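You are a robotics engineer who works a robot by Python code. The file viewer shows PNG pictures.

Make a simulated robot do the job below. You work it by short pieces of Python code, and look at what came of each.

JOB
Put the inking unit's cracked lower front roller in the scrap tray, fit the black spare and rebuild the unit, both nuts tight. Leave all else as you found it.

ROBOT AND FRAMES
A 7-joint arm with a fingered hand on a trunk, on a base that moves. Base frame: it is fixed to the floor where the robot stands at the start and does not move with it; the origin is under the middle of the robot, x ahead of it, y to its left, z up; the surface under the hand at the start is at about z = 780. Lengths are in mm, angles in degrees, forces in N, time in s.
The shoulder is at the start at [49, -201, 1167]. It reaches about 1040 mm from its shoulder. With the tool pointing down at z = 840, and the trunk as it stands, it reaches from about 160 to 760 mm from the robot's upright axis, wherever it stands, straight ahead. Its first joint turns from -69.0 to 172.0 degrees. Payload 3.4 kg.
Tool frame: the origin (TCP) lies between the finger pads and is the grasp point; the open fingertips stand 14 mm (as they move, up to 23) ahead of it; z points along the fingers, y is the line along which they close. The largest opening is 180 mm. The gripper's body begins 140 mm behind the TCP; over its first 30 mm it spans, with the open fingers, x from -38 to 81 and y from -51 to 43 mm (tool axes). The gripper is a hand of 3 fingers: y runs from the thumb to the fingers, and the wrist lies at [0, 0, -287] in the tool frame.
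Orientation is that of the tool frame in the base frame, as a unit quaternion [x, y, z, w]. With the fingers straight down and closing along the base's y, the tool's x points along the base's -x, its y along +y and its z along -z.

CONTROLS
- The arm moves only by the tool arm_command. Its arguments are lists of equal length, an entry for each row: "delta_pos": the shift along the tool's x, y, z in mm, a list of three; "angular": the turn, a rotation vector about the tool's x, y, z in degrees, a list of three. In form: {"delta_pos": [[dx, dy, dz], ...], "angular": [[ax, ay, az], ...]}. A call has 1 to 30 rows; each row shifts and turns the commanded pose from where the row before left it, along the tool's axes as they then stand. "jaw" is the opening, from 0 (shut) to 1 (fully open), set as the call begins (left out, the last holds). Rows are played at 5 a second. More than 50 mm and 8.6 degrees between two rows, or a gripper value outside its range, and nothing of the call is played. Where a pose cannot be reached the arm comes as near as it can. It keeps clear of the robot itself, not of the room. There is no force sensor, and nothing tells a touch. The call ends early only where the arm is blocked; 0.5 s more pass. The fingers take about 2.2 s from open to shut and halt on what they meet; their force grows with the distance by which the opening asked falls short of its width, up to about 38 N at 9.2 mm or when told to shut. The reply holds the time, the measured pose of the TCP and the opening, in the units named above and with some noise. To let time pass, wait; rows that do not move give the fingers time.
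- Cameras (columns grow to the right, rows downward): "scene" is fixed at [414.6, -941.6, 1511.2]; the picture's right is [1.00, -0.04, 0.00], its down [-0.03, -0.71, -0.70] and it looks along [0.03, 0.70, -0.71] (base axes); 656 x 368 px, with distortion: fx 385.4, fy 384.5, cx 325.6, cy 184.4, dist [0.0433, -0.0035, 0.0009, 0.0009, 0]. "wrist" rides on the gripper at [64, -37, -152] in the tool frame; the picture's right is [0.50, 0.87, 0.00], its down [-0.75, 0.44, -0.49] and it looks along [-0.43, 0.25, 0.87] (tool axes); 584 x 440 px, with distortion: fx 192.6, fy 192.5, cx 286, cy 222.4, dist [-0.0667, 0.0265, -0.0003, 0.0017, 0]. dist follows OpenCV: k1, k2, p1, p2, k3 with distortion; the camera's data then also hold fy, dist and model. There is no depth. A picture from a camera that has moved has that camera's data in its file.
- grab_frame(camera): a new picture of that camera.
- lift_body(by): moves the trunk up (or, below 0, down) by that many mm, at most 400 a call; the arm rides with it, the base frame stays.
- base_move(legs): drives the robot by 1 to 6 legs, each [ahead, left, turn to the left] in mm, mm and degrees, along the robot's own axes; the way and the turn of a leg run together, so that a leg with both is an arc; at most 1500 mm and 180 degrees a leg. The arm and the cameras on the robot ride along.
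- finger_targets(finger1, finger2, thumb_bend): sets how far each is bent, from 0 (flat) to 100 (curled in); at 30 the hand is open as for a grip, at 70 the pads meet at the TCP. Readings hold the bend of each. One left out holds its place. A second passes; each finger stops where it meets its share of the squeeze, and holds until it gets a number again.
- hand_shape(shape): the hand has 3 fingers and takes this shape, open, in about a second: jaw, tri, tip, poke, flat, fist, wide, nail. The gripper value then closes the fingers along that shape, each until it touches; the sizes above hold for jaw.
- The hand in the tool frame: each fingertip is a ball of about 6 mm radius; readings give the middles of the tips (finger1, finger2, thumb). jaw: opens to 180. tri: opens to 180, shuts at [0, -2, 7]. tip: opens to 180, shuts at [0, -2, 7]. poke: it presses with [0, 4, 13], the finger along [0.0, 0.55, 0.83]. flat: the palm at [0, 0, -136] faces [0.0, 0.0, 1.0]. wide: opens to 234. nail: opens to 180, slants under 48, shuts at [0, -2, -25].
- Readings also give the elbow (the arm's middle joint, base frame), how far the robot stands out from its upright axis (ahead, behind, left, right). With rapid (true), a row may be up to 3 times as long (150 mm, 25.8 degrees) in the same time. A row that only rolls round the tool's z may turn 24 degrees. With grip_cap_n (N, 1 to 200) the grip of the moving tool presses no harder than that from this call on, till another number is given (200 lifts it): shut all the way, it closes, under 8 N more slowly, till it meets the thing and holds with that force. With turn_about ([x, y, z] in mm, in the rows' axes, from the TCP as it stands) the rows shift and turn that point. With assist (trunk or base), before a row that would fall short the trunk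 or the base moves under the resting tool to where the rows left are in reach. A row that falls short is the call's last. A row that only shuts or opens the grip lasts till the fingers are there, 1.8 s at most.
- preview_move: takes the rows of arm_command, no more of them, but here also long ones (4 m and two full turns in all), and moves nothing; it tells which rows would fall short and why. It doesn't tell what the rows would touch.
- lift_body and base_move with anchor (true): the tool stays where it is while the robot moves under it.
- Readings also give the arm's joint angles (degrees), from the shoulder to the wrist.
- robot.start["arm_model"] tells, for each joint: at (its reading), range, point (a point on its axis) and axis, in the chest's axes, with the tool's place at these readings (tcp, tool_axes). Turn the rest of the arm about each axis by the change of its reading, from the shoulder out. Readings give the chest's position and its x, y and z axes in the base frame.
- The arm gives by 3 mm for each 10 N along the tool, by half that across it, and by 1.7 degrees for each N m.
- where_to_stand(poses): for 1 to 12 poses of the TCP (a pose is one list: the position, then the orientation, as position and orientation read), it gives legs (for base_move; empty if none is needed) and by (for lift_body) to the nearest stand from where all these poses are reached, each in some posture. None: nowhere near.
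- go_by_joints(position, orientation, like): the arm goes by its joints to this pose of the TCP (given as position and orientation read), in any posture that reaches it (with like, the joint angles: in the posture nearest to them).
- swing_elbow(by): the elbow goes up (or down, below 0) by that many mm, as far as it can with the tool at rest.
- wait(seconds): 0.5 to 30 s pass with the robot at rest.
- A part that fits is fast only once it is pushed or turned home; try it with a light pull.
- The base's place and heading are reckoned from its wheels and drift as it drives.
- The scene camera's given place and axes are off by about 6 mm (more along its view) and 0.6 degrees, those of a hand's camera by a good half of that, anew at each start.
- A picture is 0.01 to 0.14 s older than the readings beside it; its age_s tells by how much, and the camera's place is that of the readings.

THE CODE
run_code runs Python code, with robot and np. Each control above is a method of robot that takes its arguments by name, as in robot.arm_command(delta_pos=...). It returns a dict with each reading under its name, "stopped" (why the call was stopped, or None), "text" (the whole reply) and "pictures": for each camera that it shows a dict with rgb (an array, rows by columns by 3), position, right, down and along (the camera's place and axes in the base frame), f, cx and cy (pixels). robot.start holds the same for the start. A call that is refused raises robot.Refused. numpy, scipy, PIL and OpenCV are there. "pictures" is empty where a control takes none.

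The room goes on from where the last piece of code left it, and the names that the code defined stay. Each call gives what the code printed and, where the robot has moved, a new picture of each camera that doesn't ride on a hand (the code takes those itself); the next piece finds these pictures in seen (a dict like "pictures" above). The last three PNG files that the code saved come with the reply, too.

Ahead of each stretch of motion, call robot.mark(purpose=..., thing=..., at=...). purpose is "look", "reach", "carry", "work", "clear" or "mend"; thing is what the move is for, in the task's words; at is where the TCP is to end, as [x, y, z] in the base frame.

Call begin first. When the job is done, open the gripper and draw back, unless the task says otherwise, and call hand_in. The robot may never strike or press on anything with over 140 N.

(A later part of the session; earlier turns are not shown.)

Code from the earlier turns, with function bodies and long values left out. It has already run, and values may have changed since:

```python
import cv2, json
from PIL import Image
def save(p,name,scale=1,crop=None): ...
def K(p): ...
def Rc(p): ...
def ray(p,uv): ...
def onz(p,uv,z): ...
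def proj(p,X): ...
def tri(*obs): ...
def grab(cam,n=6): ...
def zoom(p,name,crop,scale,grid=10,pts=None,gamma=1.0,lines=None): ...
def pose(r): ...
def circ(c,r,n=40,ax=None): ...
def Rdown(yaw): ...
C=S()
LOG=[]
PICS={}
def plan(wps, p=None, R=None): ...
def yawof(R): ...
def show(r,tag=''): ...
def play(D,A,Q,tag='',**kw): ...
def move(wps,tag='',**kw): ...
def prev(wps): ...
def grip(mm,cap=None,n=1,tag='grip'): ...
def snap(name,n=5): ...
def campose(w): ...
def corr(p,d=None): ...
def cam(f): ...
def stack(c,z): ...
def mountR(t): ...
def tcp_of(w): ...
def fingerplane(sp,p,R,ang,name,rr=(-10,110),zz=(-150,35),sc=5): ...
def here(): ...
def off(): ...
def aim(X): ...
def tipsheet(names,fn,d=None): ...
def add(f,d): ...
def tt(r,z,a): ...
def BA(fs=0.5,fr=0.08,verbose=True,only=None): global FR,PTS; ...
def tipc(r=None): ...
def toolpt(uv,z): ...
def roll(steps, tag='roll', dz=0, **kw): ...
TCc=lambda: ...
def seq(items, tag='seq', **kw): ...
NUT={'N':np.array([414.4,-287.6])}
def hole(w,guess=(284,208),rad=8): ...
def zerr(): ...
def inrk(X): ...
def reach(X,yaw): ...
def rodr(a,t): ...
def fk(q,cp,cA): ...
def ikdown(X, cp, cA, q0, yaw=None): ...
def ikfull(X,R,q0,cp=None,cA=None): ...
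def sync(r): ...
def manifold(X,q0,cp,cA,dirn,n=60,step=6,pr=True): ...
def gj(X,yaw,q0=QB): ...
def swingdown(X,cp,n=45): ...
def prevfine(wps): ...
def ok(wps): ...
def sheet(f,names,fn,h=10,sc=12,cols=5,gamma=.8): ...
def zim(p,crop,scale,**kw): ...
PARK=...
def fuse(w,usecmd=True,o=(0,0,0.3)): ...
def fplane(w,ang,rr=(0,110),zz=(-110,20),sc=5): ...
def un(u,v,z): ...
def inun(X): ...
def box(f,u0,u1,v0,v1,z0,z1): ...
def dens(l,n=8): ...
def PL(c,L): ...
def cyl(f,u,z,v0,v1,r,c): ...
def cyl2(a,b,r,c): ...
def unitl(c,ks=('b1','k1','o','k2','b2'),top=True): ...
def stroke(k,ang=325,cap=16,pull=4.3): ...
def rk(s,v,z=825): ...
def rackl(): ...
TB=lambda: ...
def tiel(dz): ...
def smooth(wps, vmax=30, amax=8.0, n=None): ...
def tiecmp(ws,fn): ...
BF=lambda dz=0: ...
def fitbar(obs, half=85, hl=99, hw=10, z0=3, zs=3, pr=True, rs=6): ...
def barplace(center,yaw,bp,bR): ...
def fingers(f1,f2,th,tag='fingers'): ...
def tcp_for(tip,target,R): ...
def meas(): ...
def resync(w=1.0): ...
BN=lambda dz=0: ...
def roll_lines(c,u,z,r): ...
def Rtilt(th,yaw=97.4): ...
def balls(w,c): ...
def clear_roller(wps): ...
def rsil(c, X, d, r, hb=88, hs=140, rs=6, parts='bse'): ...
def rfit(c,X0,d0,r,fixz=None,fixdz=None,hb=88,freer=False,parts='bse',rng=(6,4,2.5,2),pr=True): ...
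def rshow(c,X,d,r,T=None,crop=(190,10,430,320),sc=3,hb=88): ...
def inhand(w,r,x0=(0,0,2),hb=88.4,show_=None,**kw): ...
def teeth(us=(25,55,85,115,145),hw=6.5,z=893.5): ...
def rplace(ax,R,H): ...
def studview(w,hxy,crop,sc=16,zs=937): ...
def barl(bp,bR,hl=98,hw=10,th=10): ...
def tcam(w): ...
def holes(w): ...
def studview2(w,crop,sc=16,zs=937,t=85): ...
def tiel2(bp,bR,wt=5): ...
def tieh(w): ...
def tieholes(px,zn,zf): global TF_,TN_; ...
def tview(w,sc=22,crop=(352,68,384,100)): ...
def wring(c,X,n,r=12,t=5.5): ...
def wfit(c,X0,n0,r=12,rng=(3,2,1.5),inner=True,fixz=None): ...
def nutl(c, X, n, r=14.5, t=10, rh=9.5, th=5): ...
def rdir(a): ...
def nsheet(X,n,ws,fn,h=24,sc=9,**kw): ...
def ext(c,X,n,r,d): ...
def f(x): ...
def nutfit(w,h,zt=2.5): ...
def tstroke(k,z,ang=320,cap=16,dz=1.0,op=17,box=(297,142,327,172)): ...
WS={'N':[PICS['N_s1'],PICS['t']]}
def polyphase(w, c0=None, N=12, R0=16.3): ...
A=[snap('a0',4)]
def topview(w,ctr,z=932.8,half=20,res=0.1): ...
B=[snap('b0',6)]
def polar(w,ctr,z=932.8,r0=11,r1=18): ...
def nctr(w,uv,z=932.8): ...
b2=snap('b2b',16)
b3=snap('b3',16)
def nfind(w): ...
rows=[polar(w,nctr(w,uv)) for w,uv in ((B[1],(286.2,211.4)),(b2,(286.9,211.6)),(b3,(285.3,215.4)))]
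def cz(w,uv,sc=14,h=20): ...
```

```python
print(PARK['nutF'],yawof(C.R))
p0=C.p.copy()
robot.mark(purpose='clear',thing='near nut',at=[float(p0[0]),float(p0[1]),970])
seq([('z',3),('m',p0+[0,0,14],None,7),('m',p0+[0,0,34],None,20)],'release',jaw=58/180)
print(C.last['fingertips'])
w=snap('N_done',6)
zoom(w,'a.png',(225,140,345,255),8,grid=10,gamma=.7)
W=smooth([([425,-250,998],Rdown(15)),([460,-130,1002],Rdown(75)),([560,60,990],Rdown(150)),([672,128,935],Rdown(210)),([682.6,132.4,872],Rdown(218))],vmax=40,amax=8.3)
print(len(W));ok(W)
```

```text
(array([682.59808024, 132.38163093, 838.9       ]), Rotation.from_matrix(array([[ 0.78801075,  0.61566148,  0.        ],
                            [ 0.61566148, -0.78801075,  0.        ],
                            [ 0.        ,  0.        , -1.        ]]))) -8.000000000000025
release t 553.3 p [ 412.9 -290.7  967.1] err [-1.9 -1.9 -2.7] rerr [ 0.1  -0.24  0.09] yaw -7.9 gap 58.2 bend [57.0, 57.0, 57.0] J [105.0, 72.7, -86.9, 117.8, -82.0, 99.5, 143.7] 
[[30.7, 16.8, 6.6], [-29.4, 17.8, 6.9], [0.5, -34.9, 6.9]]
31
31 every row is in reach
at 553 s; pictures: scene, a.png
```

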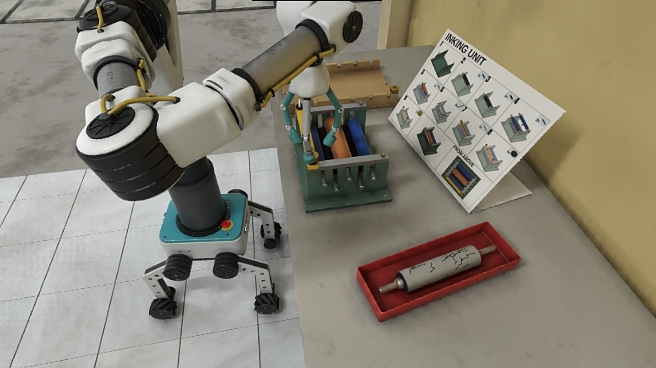

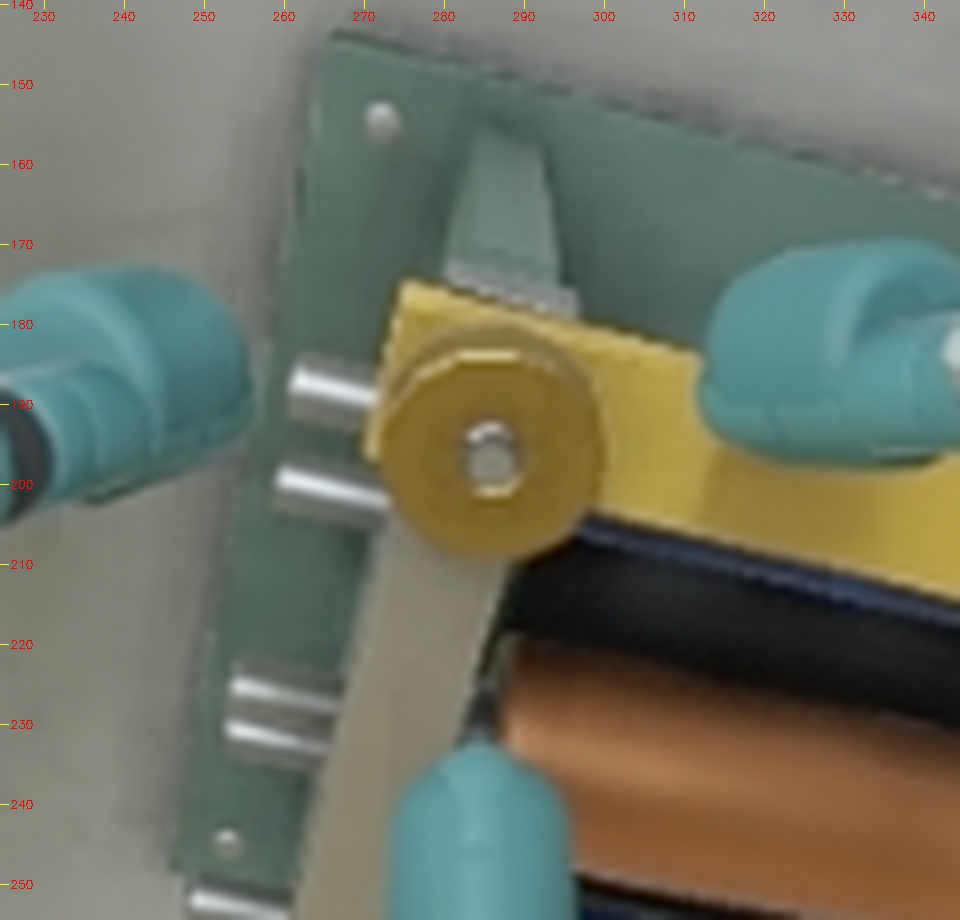

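```python
s=grab('scene',4);cs=cam(s)
B0=onz(cs,(388,119),783);B1=onz(cs,(469,213),783);e=(B1-B0)/np.linalg.norm(B1-B0)
def onplane(uv,P):
    a=onz(cs,uv,800);b=onz(cs,uv,1100);t=((P-a)@e)/((b-a)@e);return a+t*(b-a)
T0=onplane((447.5,29),B0);print(B0,B1,T0)
up=T0-B0;Lh=np.linalg.norm(up);up/=Lh;Lw=np.linalg.norm(B1-B0)
def dcard(P):
    a=np.clip((P-B0)@e,0,Lw);b=np.clip((P-B0)@up,0,Lh);return np.linalg.norm(P-(B0+a*e+b*up))
def handpts(p,R):
    Q=[]
    for a in (30,150,270):
        u=np.array([np.cos(np.radians(a)),np.sin(np.radians(a)),0])
        for r,z,rad in ((38,5,14),(62,-35,10),(78,-70,14),(60,-110,18),(40,-140,22)): Q.append((p+R.apply(u*r+[0,0,z]),rad))
    Q.append((p+R.apply([64,-37,-160]),30));Q.append((p+R.apply([0,0,-200]),55));Q.append((p+R.apply([0,0,-287]),70))
    return Q
print([round(min(dcard(P)-rad for P,rad in handpts(np.array(w[0]),w[1]))) for w in W],round(min(dcard(P)-rad for P,rad in handpts(np.array([682.6,132.4,840]),Rdown(218)))))
```

```text
[657.67199317  41.72557049 783.        ] [ 793.5379571  -351.66325482  783.        ] [ 798.85849765   90.48760767 1043.73491487]
[336, 337, 337, 335, 331, 326, 322, 318, 309, 296, 283, 270, 255, 239, 223, 206, 190, 176, 165, 158, 148, 127, 106, 85, 67, 46, 36, 39, 46, 40, 38] 35
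at 553 s; pictures: none, as the robot has not moved
```

```python
robot.mark(purpose='reach',thing='far nut',at=[682.6,132.4,843])
move(W,'toF',jaw=46/180)
w=fuse(snap('F_hov',5),False);c=cam(w);p,R=tcp_of(w);tipc();print(off())
T=rk(346.7,-0.4,841);h,_=hole(w,tuple(proj(c,T[None])[0]),6);T=onz(c,h,841);print(h,T,inrk(T),R.inv().apply(T-p))
zoom(w,'a.png',(225,140,345,255),8,grid=10,gamma=.7,lines=[proj(c,l) for l in nutl(c,T-[0,0,5.25],np.array([0,0,-1.]),14.5,10.5,9,5.5)])
```

```text
toF t 560.4 p [680.  132.7 869.9] err [-2.6  0.3 -2.1] rerr [ 0.07  0.15 -0.08] yaw -142.1 gap 44.9 bend [60.0, 60.0, 60.0] J [95.3, -6.7, -89.5, 33.9, -90.7, 89.8, -87.4] 
tips [[25.2, 13.2, 7.1], [-26.4, 15.4, 8.0], [-0.4, -28.9, 6.9]] centre [-1.2  0.4] dia 46.7 tcp [680.  132.7 871.7] base [679.3 131.6 864.4]
[-2.64736373  0.29600838 -0.31591624]
[287.56960171 194.89210071] [684.10799265 133.66596786 841.        ] [346.3   2.7 841. ] [ 3.87947939  1.8295759  29.78549545]
at 560 s; pictures: scene, a.png
```

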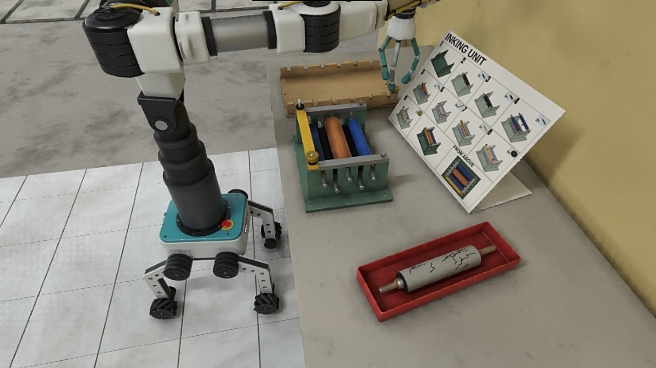

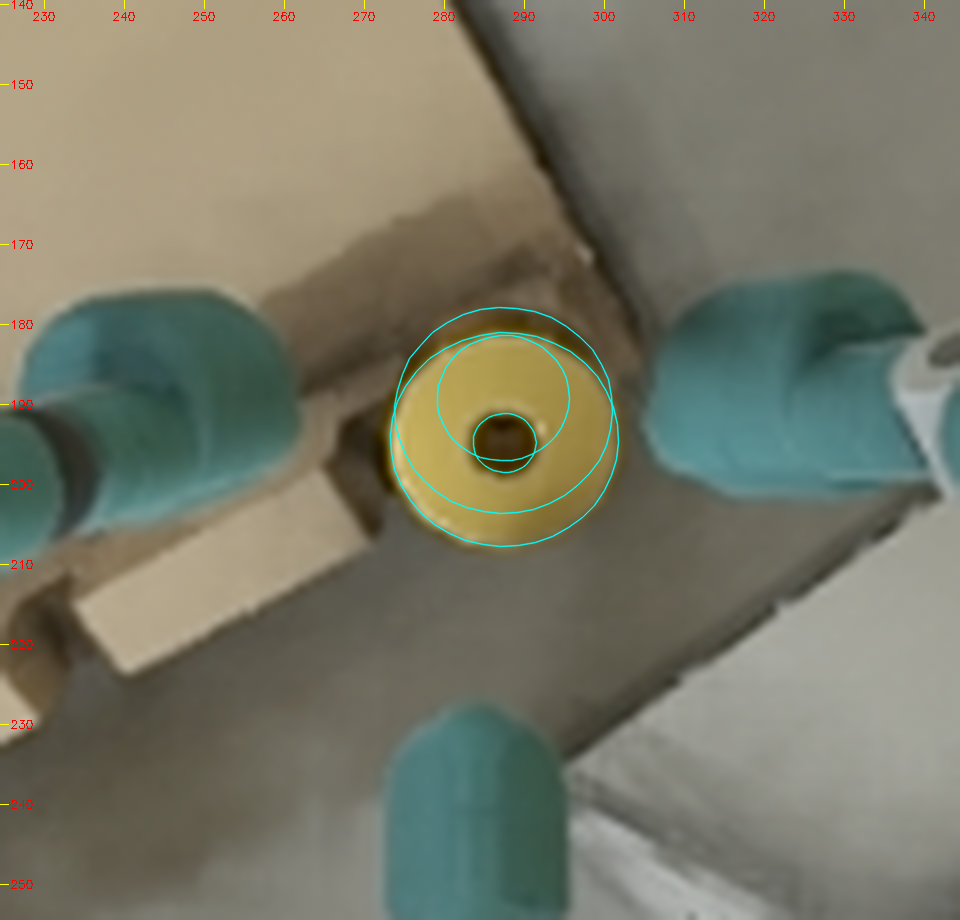

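```python
move([(C.p+[3.4,0.8,-12],C.R,12),([C.p[0]+3.4,C.p[1]+.8,842.5],C.R,6)],'down')
w=fuse(snap('F_low',4),False);c=cam(w);p,R=tcp_of(w);tipc();print(off(),zerr())
h,_=hole(w,(284.5,209),7);T=onz(c,h,841);print(h,T,R.inv().apply(T-p))
zoom(w,'a.png',(225,150,345,255),8,grid=10,gamma=.7,lines=[proj(c,l) for l in nutl(c,T-[0,0,5.25],np.array([0,0,-1.]),14.5,10.5,9,5.5)])
```

```text
down t 561.8 p [683.6 132.5 843.1] err [-2.4 -0.7  0.6] rerr [ 0.03  0.25 -0.08] yaw -142.1 gap 44.9 bend [60.0, 60.0, 60.0] J [93.1, -7.6, -90.3, 31.7, -91.4, 87.8, -88.6] 
tips [[25.2, 13.2, 7.1], [-26.4, 15.4, 8.0], [-0.4, -28.9, 6.9]] centre [-1.2  0.4] dia 46.7 tcp [683.7 133.3 842.2] base [683.  132.2 834.9]
[-2.25358987  0.08084185 -0.27939557] 0.16030221668142985
[285.26568609 208.82601005] [684.85090085 132.75026402 841.        ] [0.84582085 0.83925472 1.65633733]
at 562 s; pictures: scene, a.png
```

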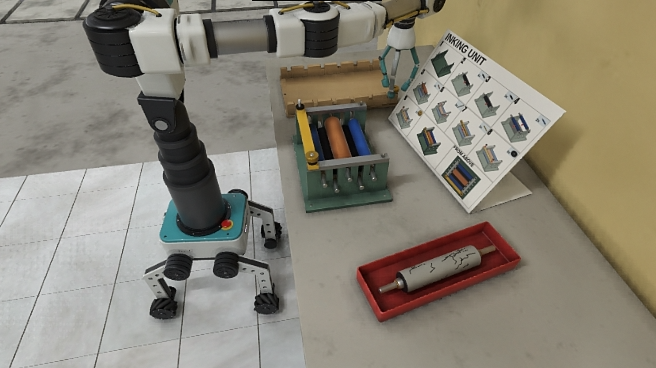

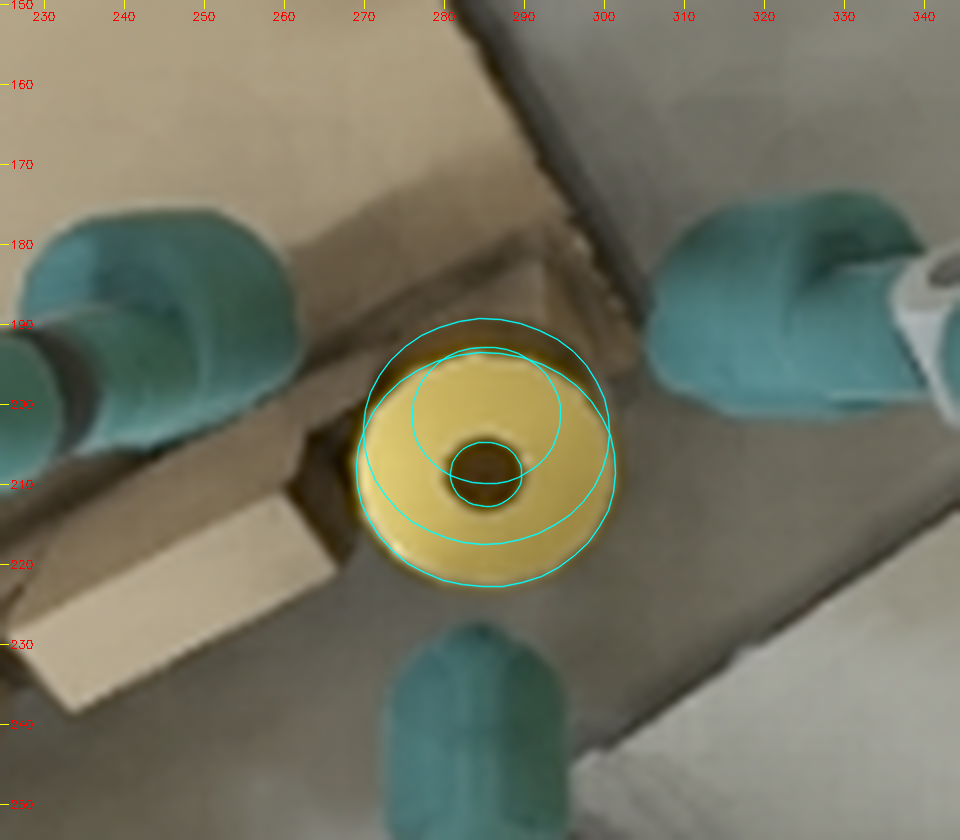

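```python
grip(17,16);tipc();w0=snap('F_grip',3);print(hole(w0,(285,208.5),7))
robot.mark(purpose='carry',thing='far nut',at=[386,-70.6,940])
move([(C.p+[0,0,14],C.R,7)],'lift');tipc();w=snap('F_lift',3);print(hole(w,(285,208.5),7))
Image.fromarray(np.hstack([zim(x,(250,170,320,240),11,grid=10,gamma=.7) for x in(w0,w)])).save('a.png')
W=smooth([([676,130,920],Rdown(222)),([570,70,985],Rdown(265)),([440,-30,1000],Rdown(315)),([386,-70.6,996],Rdown(332))],vmax=40,amax=8.3)
print(min(min(dcard(P)-rad for P,rad in handpts(np.array(x[0]),x[1])) for x in W));ok(W)
```

```text
grip t 563.6 p [683.4 132.6 842.9] err [-2.6 -0.6  0.4] rerr [ 0.07  0.15 -0.08] yaw -142.1 gap 24.3 bend [64.0, 66.0, 65.0] J [93.1, -7.4, -90.3, 32.1, -91.4, 87.8, -88.4] 
tips [[16.5, 9.7, 6.8], [-14.0, 9.3, 7.5], [-0.2, -16.2, 7.1]] centre [1.4 1.1] dia 22.8 tcp [683.4 133.4 845. ] base [685.1 133.4 837.8]
(array([286.55936493, 208.87448228]), np.float64(44.34693877551019))
lift t 564.5 p [684.6 132.5 856. ] err [-1.4 -0.7 -0.5] rerr [ 0.03  0.25 -0.08] yaw -142.1 gap 24.8 bend [64.0, 66.0, 65.0] J [94.2, -7.5, -89.9, 31.9, -91.0, 88.8, -88.5] 
tips [[16.5, 9.7, 6.8], [-14.0, 9.3, 7.5], [0.7, -14.9, 5.6]] centre [1.3 2.1] dia 21.9 tcp [683.5 133.7 856.7] base [685.8 133.  850. ]
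(array([287.03136293, 209.46282912]), np.float64(41.212765957446805))
35.66487834116387
18 every row is in reach
at 565 s; pictures: scene, a.png
```

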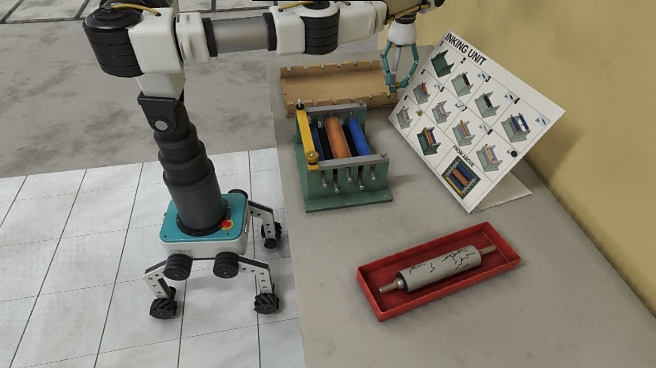

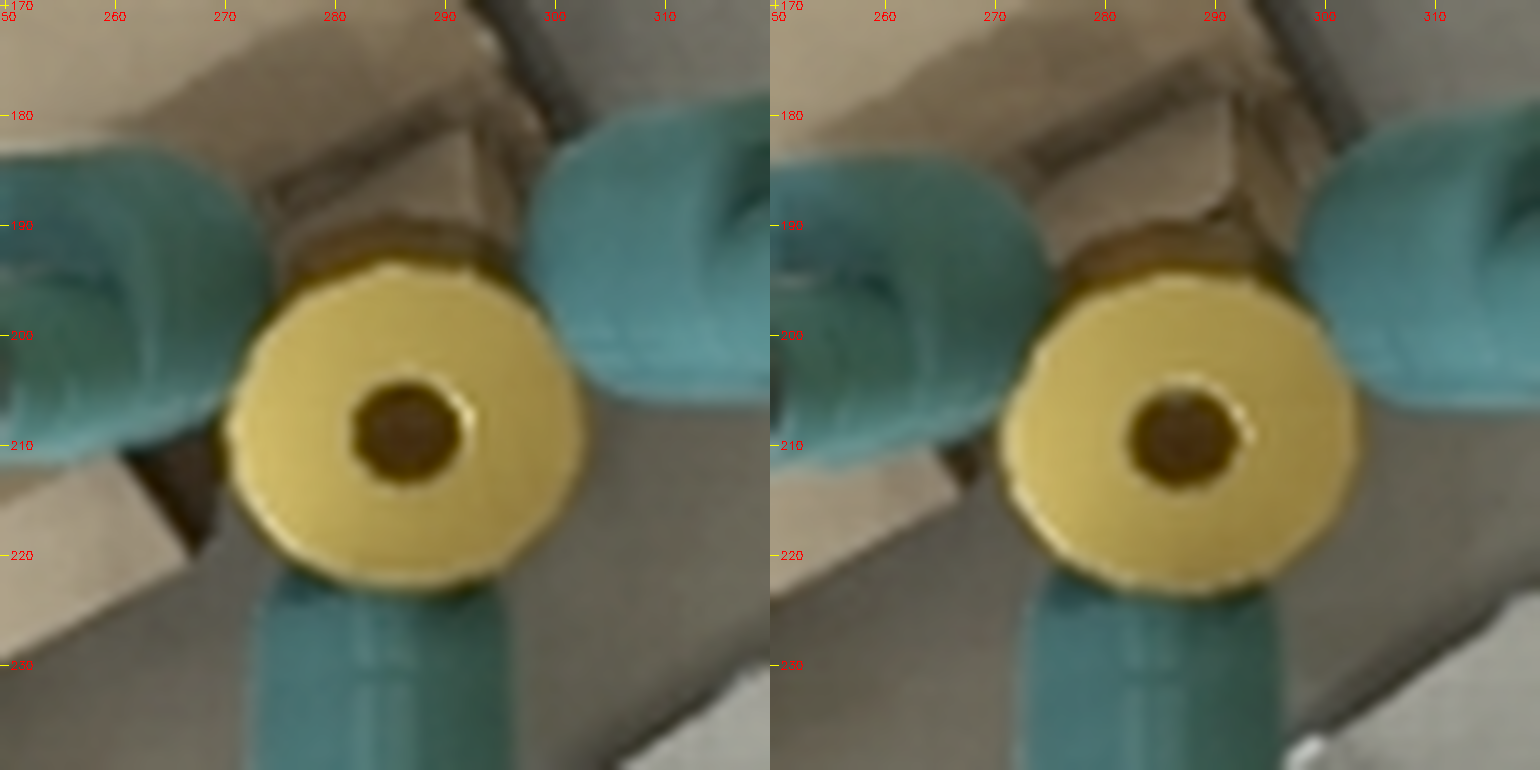

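```python
move(W,'toFs')
w=fuse(snap('F_hov2',5),False);c=cam(w);tipc();print(hole(w,(287,209.5),7),off())
S=un(0,220.2,937);print(S)
L=[circ(S,3.2),circ(S-[0,0,19],4),circ(S-[0,0,19],11.5)]
Image.fromarray(np.hstack([zim(w,(245,155,325,235),11,grid=10,gamma=.7),zim(w,(245,155,325,235),11,grid=10,gamma=.7,lines=[proj(c,l) for l in L])])).save('a.png')
```

```text
toFs t 569.7 p [383.7 -72.3 996.5] err [-2.3 -1.7  0.5] rerr [-0.11  0.03  0.23] yaw -27.8 gap 24.8 bend [64.0, 66.0, 65.0] J [100.5, 38.0, -76.1, 118.8, -78.4, 103.2, -159.4] 
tips [[16.5, 9.7, 6.8], [-14.0, 9.3, 7.5], [0.7, -16.6, 5.3]] centre [1.4 0.9] dia 23.0 tcp [383.6 -71.4 996.5] base [382.8 -70.  990. ]
(array([286.24642449, 208.72783181]), np.float64(25.33333333333333)) [-2.39045144 -0.79757098  0.51406776]
[384.83920963 -69.83401004 937.        ]
at 570 s; pictures: scene, a.png
```

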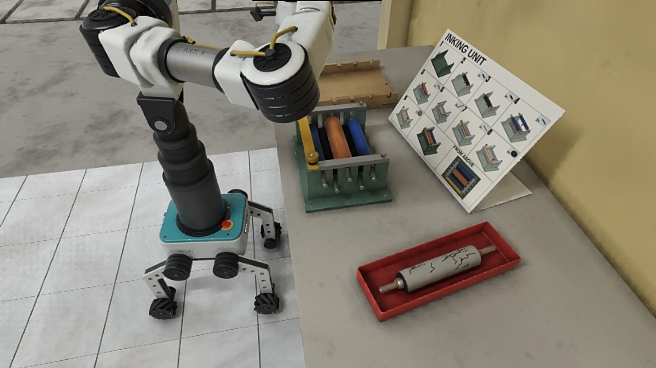

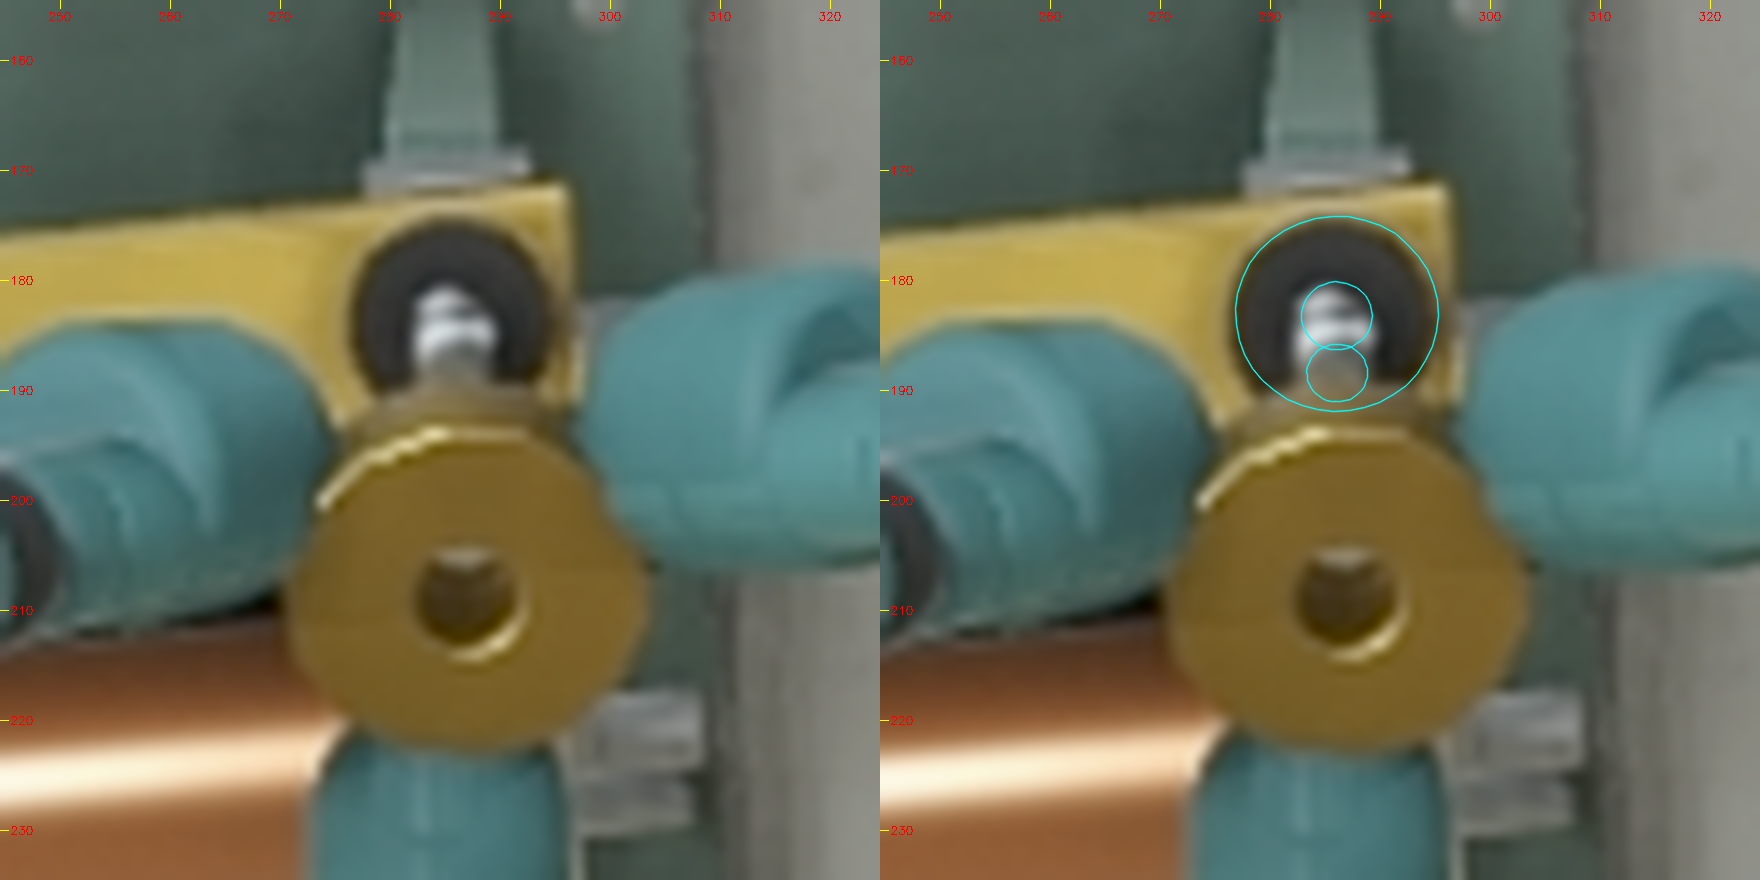

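```python
p,R=tcp_of(w);hF=(286.7,208.8)
for zt in(0,1.2,2.5): print(zt,nutfit(w,hF,zt))
ZT=1.2
Sw=onz(c,(285.8,183.5),918);d=Sw-(p+R.apply(nutfit(w,hF,ZT)));print(Sw,d)
move([([C.p[0]+d[0],C.p[1]+d[1],960.0],C.R,12)],'lower')
w=fuse(snap('F_low2',5),False);c=cam(w);p,R=tcp_of(w);tipc();print(hole(w,hF,7),off())
S=np.array([Sw[0],Sw[1],937]);L=[circ(S,3.2),circ(S-[0,0,19],4),circ(S-[0,0,19],11.5)]
Image.fromarray(np.hstack([zim(w,(250,165,320,230),12,grid=10,gamma=.6),zim(w,(250,165,320,230),12,grid=10,gamma=.6,lines=[proj(c,l) for l in L])])).save('a.png')
print('nut',p+R.apply(nutfit(w,hF,ZT)))
```

```text
0 [2.18944342 1.53253532 0.        ]
1.2 [1.69226317 1.8286693  1.2       ]
2.5 [1.15365122 2.14948112 2.5       ]
[385.18986307 -70.11286504 918.        ] [  2.1800201   -0.66808221 -77.30178666]
lower t 571.1 p [387.1 -72.5 960.1] err [-1.1 -1.2  0.1] rerr [-0.11  0.03  0.23] yaw -27.8 gap 24.3 bend [64.0, 66.0, 65.0] J [96.9, 38.8, -77.9, 120.0, -82.8, 100.9, -160.0] 
tips [[16.5, 9.7, 6.8], [-14.0, 9.3, 7.5], [-0.5, -14.7, 5.3]] centre [1.3 2.1] dia 21.9 tcp [386.4 -72.  959.4] base [386.2 -69.5 952.9]
(array([286.66717095, 208.75642965]), np.float64(23.607142857142858)) [-1.78741497 -0.69319882 -0.59192896]
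nut [386.10105404 -69.82622688 958.5497783 ]
at 571 s; pictures: scene, a.png
```

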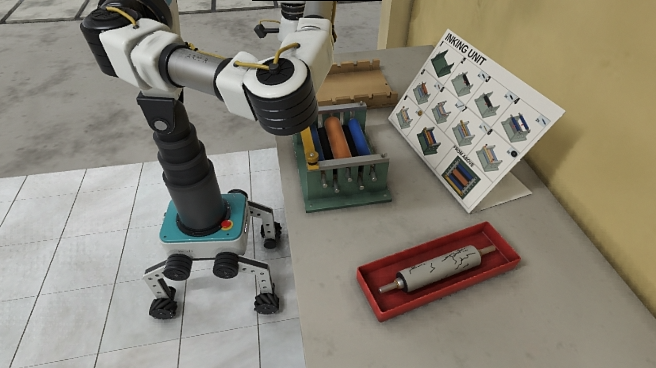

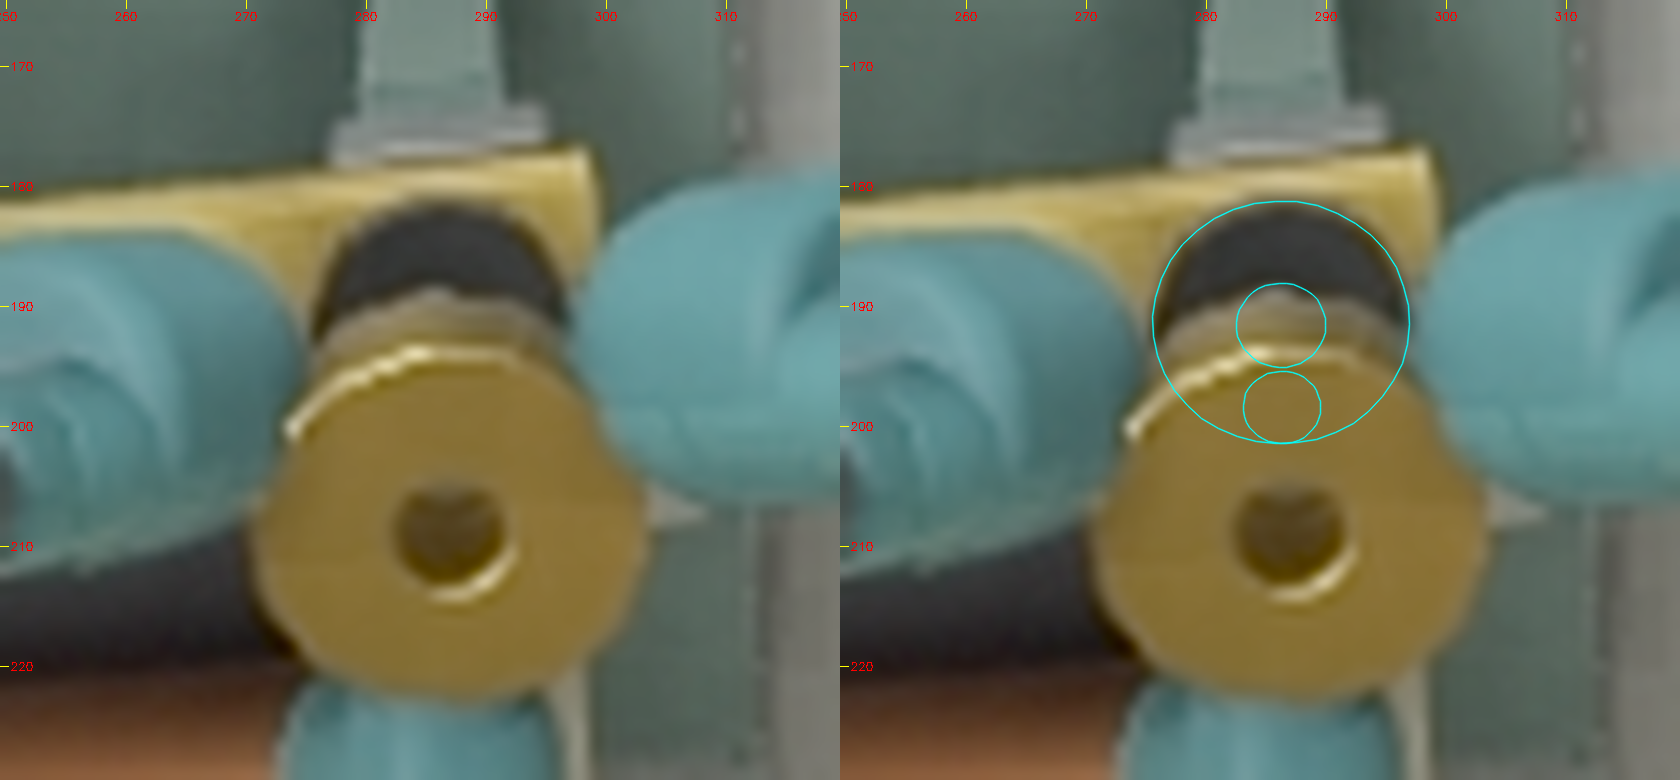

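```python
move([(C.p+[-1.1,-0.3,-3],C.R,4),(C.p+[-1.2,-0.3,-10.5],C.R,2.6)],'enter')
w=fuse(snap('F_in',5),False);c=cam(w);p,R=tcp_of(w);tipc();print(hole(w,hF,7),off(),zerr())
Image.fromarray(np.hstack([zim(w,(250,165,320,230),12,grid=10,gamma=.6),zim(w,(250,165,320,230),12,grid=10,gamma=.6,lines=[proj(c,l) for l in L])])).save('a.png')
```

```text
enter t 572.6 p [385.5 -72.9 948.8] err [-1.5 -1.3 -0.7] rerr [0.   0.   0.23] yaw -27.8 gap 24.3 bend [64.0, 66.0, 65.0] J [96.0, 39.2, -79.2, 120.7, -84.0, 99.7, -160.1] 
tips [[16.5, 9.7, 6.8], [-14.0, 9.3, 7.5], [-0.5, -14.7, 5.3]] centre [1.3 2.1] dia 21.9 tcp [384.9 -72.2 949.6] base [384.7 -69.7 943.1]
(array([287.08805849, 208.77432981]), np.float64(42.74305555555556)) [-2.10655975 -0.67918801  0.09738544] -0.3013072807973458
at 573 s; pictures: scene, a.png
```

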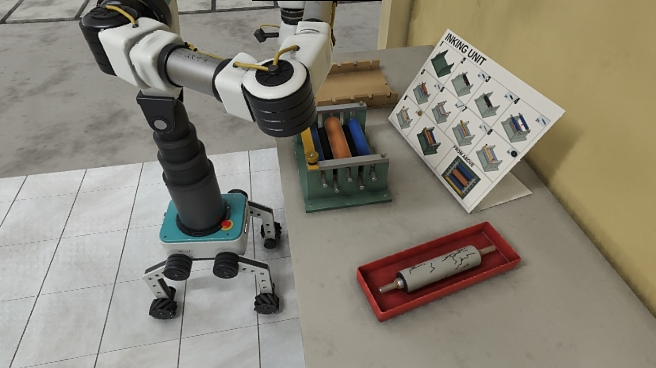

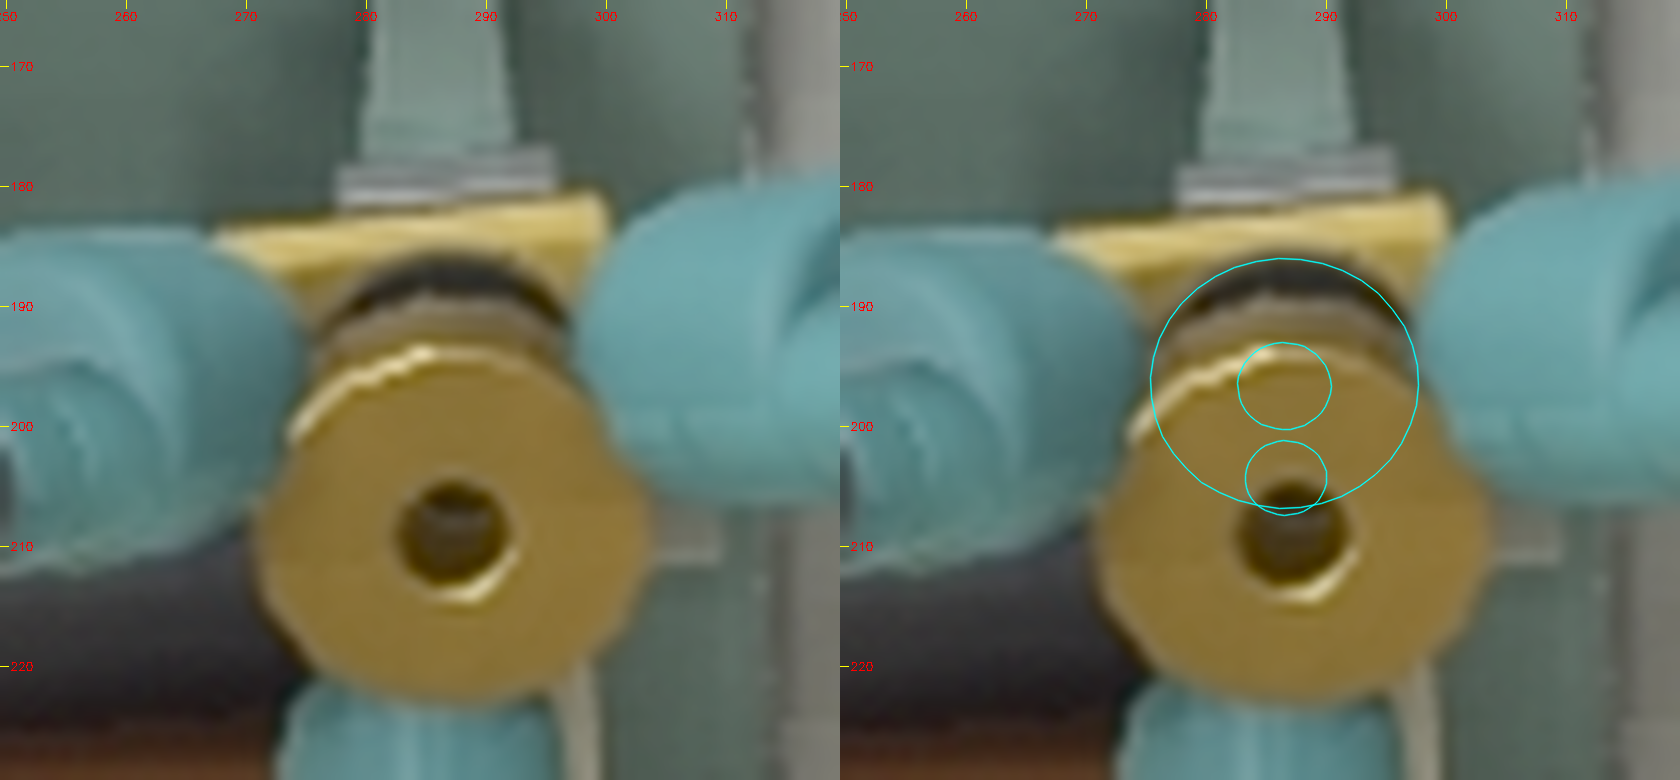

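```python
move([([386.6,-70.9,943.5],C.R,3),([386.2,-69.9,938.3],C.R,2.6)],'slide')
w=fuse(snap('F_thr',5),False);c=cam(w);p,R=tcp_of(w);tipc();print(hole(w,(286,209),8),off(),zerr(),C.p)
Image.fromarray(np.hstack([zim(w,(250,165,320,230),12,grid=10,gamma=.6),zim(PICS['N_thr'],(250,165,320,230),12,grid=10,gamma=.6)])).save('a.png')
print([x for x in C.last['text'].split('\n') if 'allow' in x])
```

```text
slide t 574.4 p [384.5 -72.1 940.2] err [-1.7 -2.2  1.9] rerr [-0.14 -0.08 -0.02] yaw -28.0 gap 25.4 bend [65.0, 65.0, 65.0] J [95.2, 39.1, -79.7, 121.0, -85.2, 99.1, -159.8] 
tips [[15.8, 9.8, 5.7], [-15.2, 9.1, 6.9], [-0.5, -14.7, 5.3]] centre [0.5 2.3] dia 22.1 tcp [385.1 -72.6 939.9] base [385.8 -70.3 933.9]
(array([286.42125   , 209.72305556]), np.float64(49.315068493150676)) [-1.05397752 -2.65271574  1.57522826] 1.7376141310323874 [386.2 -69.9 938.3]
["joints allow a turn about the tool's z of: [330.0, -10.0]"]
at 574 s; pictures: scene, a.png
```

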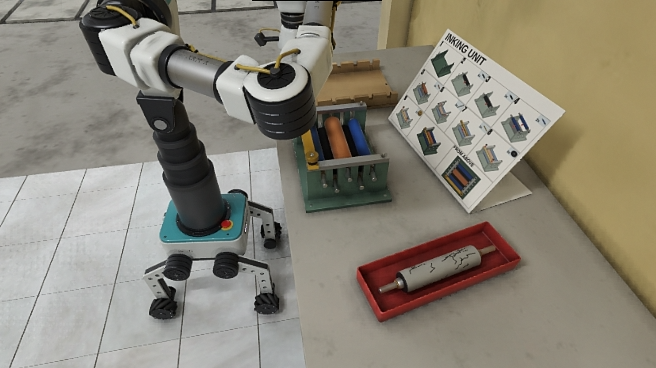

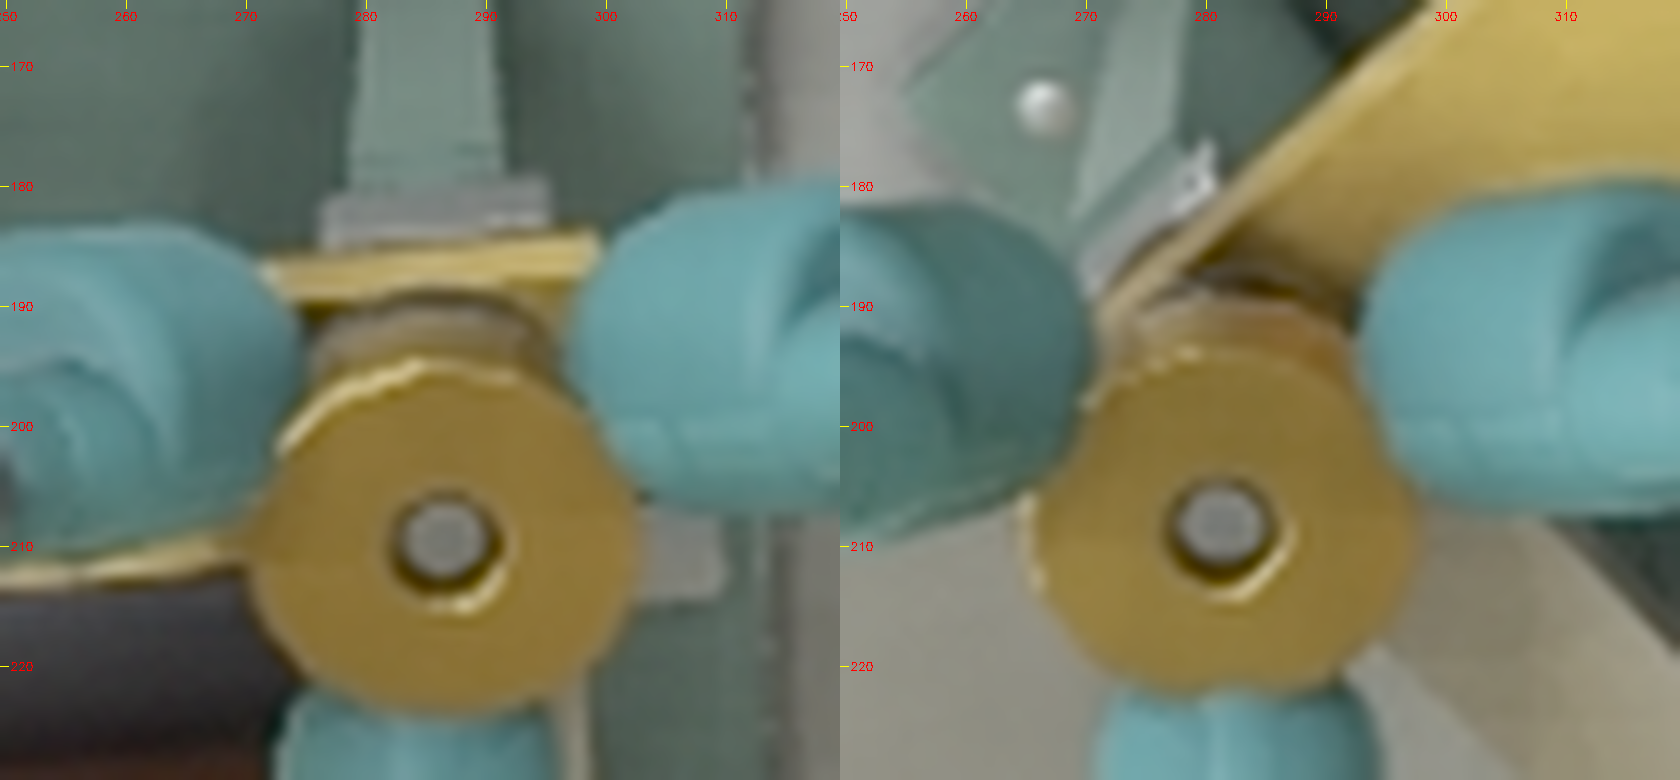

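```python
NUT['F']=(386.2,-69.8)
robot.mark(purpose='work',thing='far nut',at=[386.2,-69.8,935])
seq([('r',-160),('m',(*NUT['F'],937.8),None,4),('r',-160)],'screw')
w=snap('F_s1',4);print(hole(w,(285,209),9),off(),zerr(),C.last['fingertips'])
WS['F']=[w]
def tstroke2(k,z,ang=320,cap=16,dz=1.0,op=17):
    seq([('m',(*NUT[k],z),None,8),('z',1),('r',ang)],'back',jaw=39/180)
    w=snap('t',2);h0=hole(w,(284,209),9)[0];z0=zerr()
    grip(op,cap=cap);z1=zerr()
    seq([('r',-ang/2),('m',C.p+[0,0,-dz],None,8),('r',-ang/2)],'screw')
    w=snap('t',4);print('>>',k,'open',h0.round(1),'held',hole(w,(284,209),9)[0].round(1),'zerr %.1f %.1f %.1f'%(z0,z1,zerr()),C.last['fingertips']);WS[k].append(w)
    Image.fromarray(np.hstack([zim(x,(260,184,310,234),9,grid=10,gamma=.6) for x in WS[k][-4:]])).save('a.png')
tstroke2('F',937.3)
```

```text
screw t 578.1 p [385.5 -72.  938.3] err [-0.7 -2.2  0.5] rerr [ 0.25 -0.2   0.17] yaw 12.2 gap 25.9 bend [65.0, 65.0, 65.0] J [106.2, 40.2, -91.7, 121.3, -80.8, 90.0, 158.7] 
(array([285.54334389, 209.78727574]), np.float64(50.24999999999999)) [ 0.5295448  -0.87790289  0.42695531] 0.4634776567256722 [[15.8, 9.8, 5.7], [-14.7, 7.9, 6.9], [0.5, -16.7, 5.4]]
back t 582.7 p [383.4 -70.9 936. ] err [-2.8 -1.1 -1.3] rerr [ 0.19 -0.17 -0.02] yaw -28.0 gap 40.9 bend [61.0, 61.0, 61.0] J [93.9, 39.1, -79.1, 121.2, -86.1, 99.1, -159.8] 
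grip t 583.8 p [383.6 -70.9 935.6] err [-2.6 -1.1 -1.7] rerr [ 0.11 -0.03 -0.13] yaw -28.1 gap 30.7 bend [65.0, 65.0, 63.0] J [93.9, 39.1, -79.2, 121.2, -86.1, 99.0, -159.7] 
screw t 587.4 p [385.8 -71.5 934. ] err [-0.4 -1.7 -2.3] rerr [ 0.25 -0.2  -0.18] yaw 11.8 gap 29.1 bend [65.0, 65.0, 64.0] J [104.9, 40.2, -91.4, 121.4, -81.9, 90.1, 159.3] 
>> F open [284.7 211.8] held [285.4 211.8] zerr -1.2 -1.6 -1.6 [[16.1, 9.9, 5.8], [-15.9, 9.2, 6.4], [-0.4, -16.2, 5.0]]
at 587 s; pictures: scene, a.png
```

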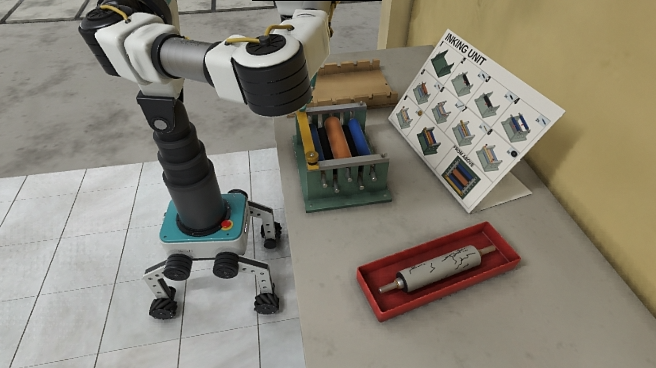

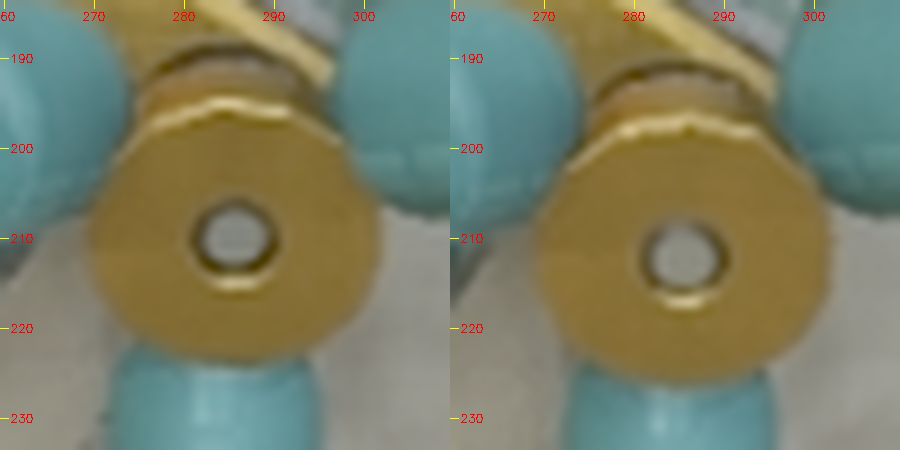

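```python
tstroke2('F',936.8)
tstroke2('F',936.2,dz=0.6)
Image.fromarray(np.hstack([zim(x,(260,184,310,234),9,grid=10,gamma=.6) for x in WS['N'][1:]])).save('b.png')
```

```text
back t 592.1 p [383.6 -70.1 936.1] err [-2.6 -0.3 -0.7] rerr [ 0.33 -0.08  0.12] yaw -27.9 gap 38.9 bend [61.0, 62.0, 61.0] J [94.7, 39.3, -79.8, 121.4, -85.7, 98.5, -159.8] 
grip t 593.3 p [383.2 -70.4 935.6] err [-3.  -0.6 -1.2] rerr [ 0.39 -0.33  0.12] yaw -27.9 gap 29.6 bend [65.0, 64.0, 64.0] J [94.7, 39.3, -79.9, 121.4, -85.8, 98.4, -159.7] 
screw t 596.9 p [384.6 -70.8 934.7] err [-1.6 -1.  -1.1] rerr [-0.09 -0.24 -0.07] yaw 11.9 gap 28.5 bend [65.0, 65.0, 64.0] J [105.1, 39.9, -91.0, 121.4, -81.6, 90.7, 159.6] 
>> F open [284.4 212.3] held [284.7 211.5] zerr -0.3 -1.1 -1.2 [[16.5, 8.7, 5.9], [-16.1, 9.1, 5.5], [0.1, -16.6, 6.0]]
back t 601.4 p [383.5 -70.6 936. ] err [-2.7 -0.8 -0.2] rerr [0.06 0.22 0.12] yaw -27.9 gap 39.0 bend [61.0, 62.0, 61.0] J [94.6, 39.1, -79.6, 121.0, -85.5, 98.8, -159.9] 
grip t 602.7 p [383.6 -70.5 935.5] err [-2.6 -0.7 -0.7] rerr [-0.11  0.03  0.23] yaw -27.8 gap 27.6 bend [65.0, 65.0, 64.0] J [94.6, 39.0, -79.7, 121.1, -85.7, 98.9, -159.8] 
screw t 606.3 p [386.  -72.6 934.8] err [-0.2 -2.8 -0.8] rerr [ 0.25 -0.2   0.52] yaw 12.5 gap 27.3 bend [65.0, 65.0, 64.0] J [104.2, 40.4, -90.8, 121.6, -82.2, 90.5, 158.7] 
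>> F open [284.3 211. ] held [285.5 211.3] zerr -0.2 -0.5 -0.4 [[16.3, 8.9, 6.7], [-16.6, 8.7, 7.7], [0.4, -15.6, 4.9]]
at 606 s; pictures: scene, a.png, b.png
```

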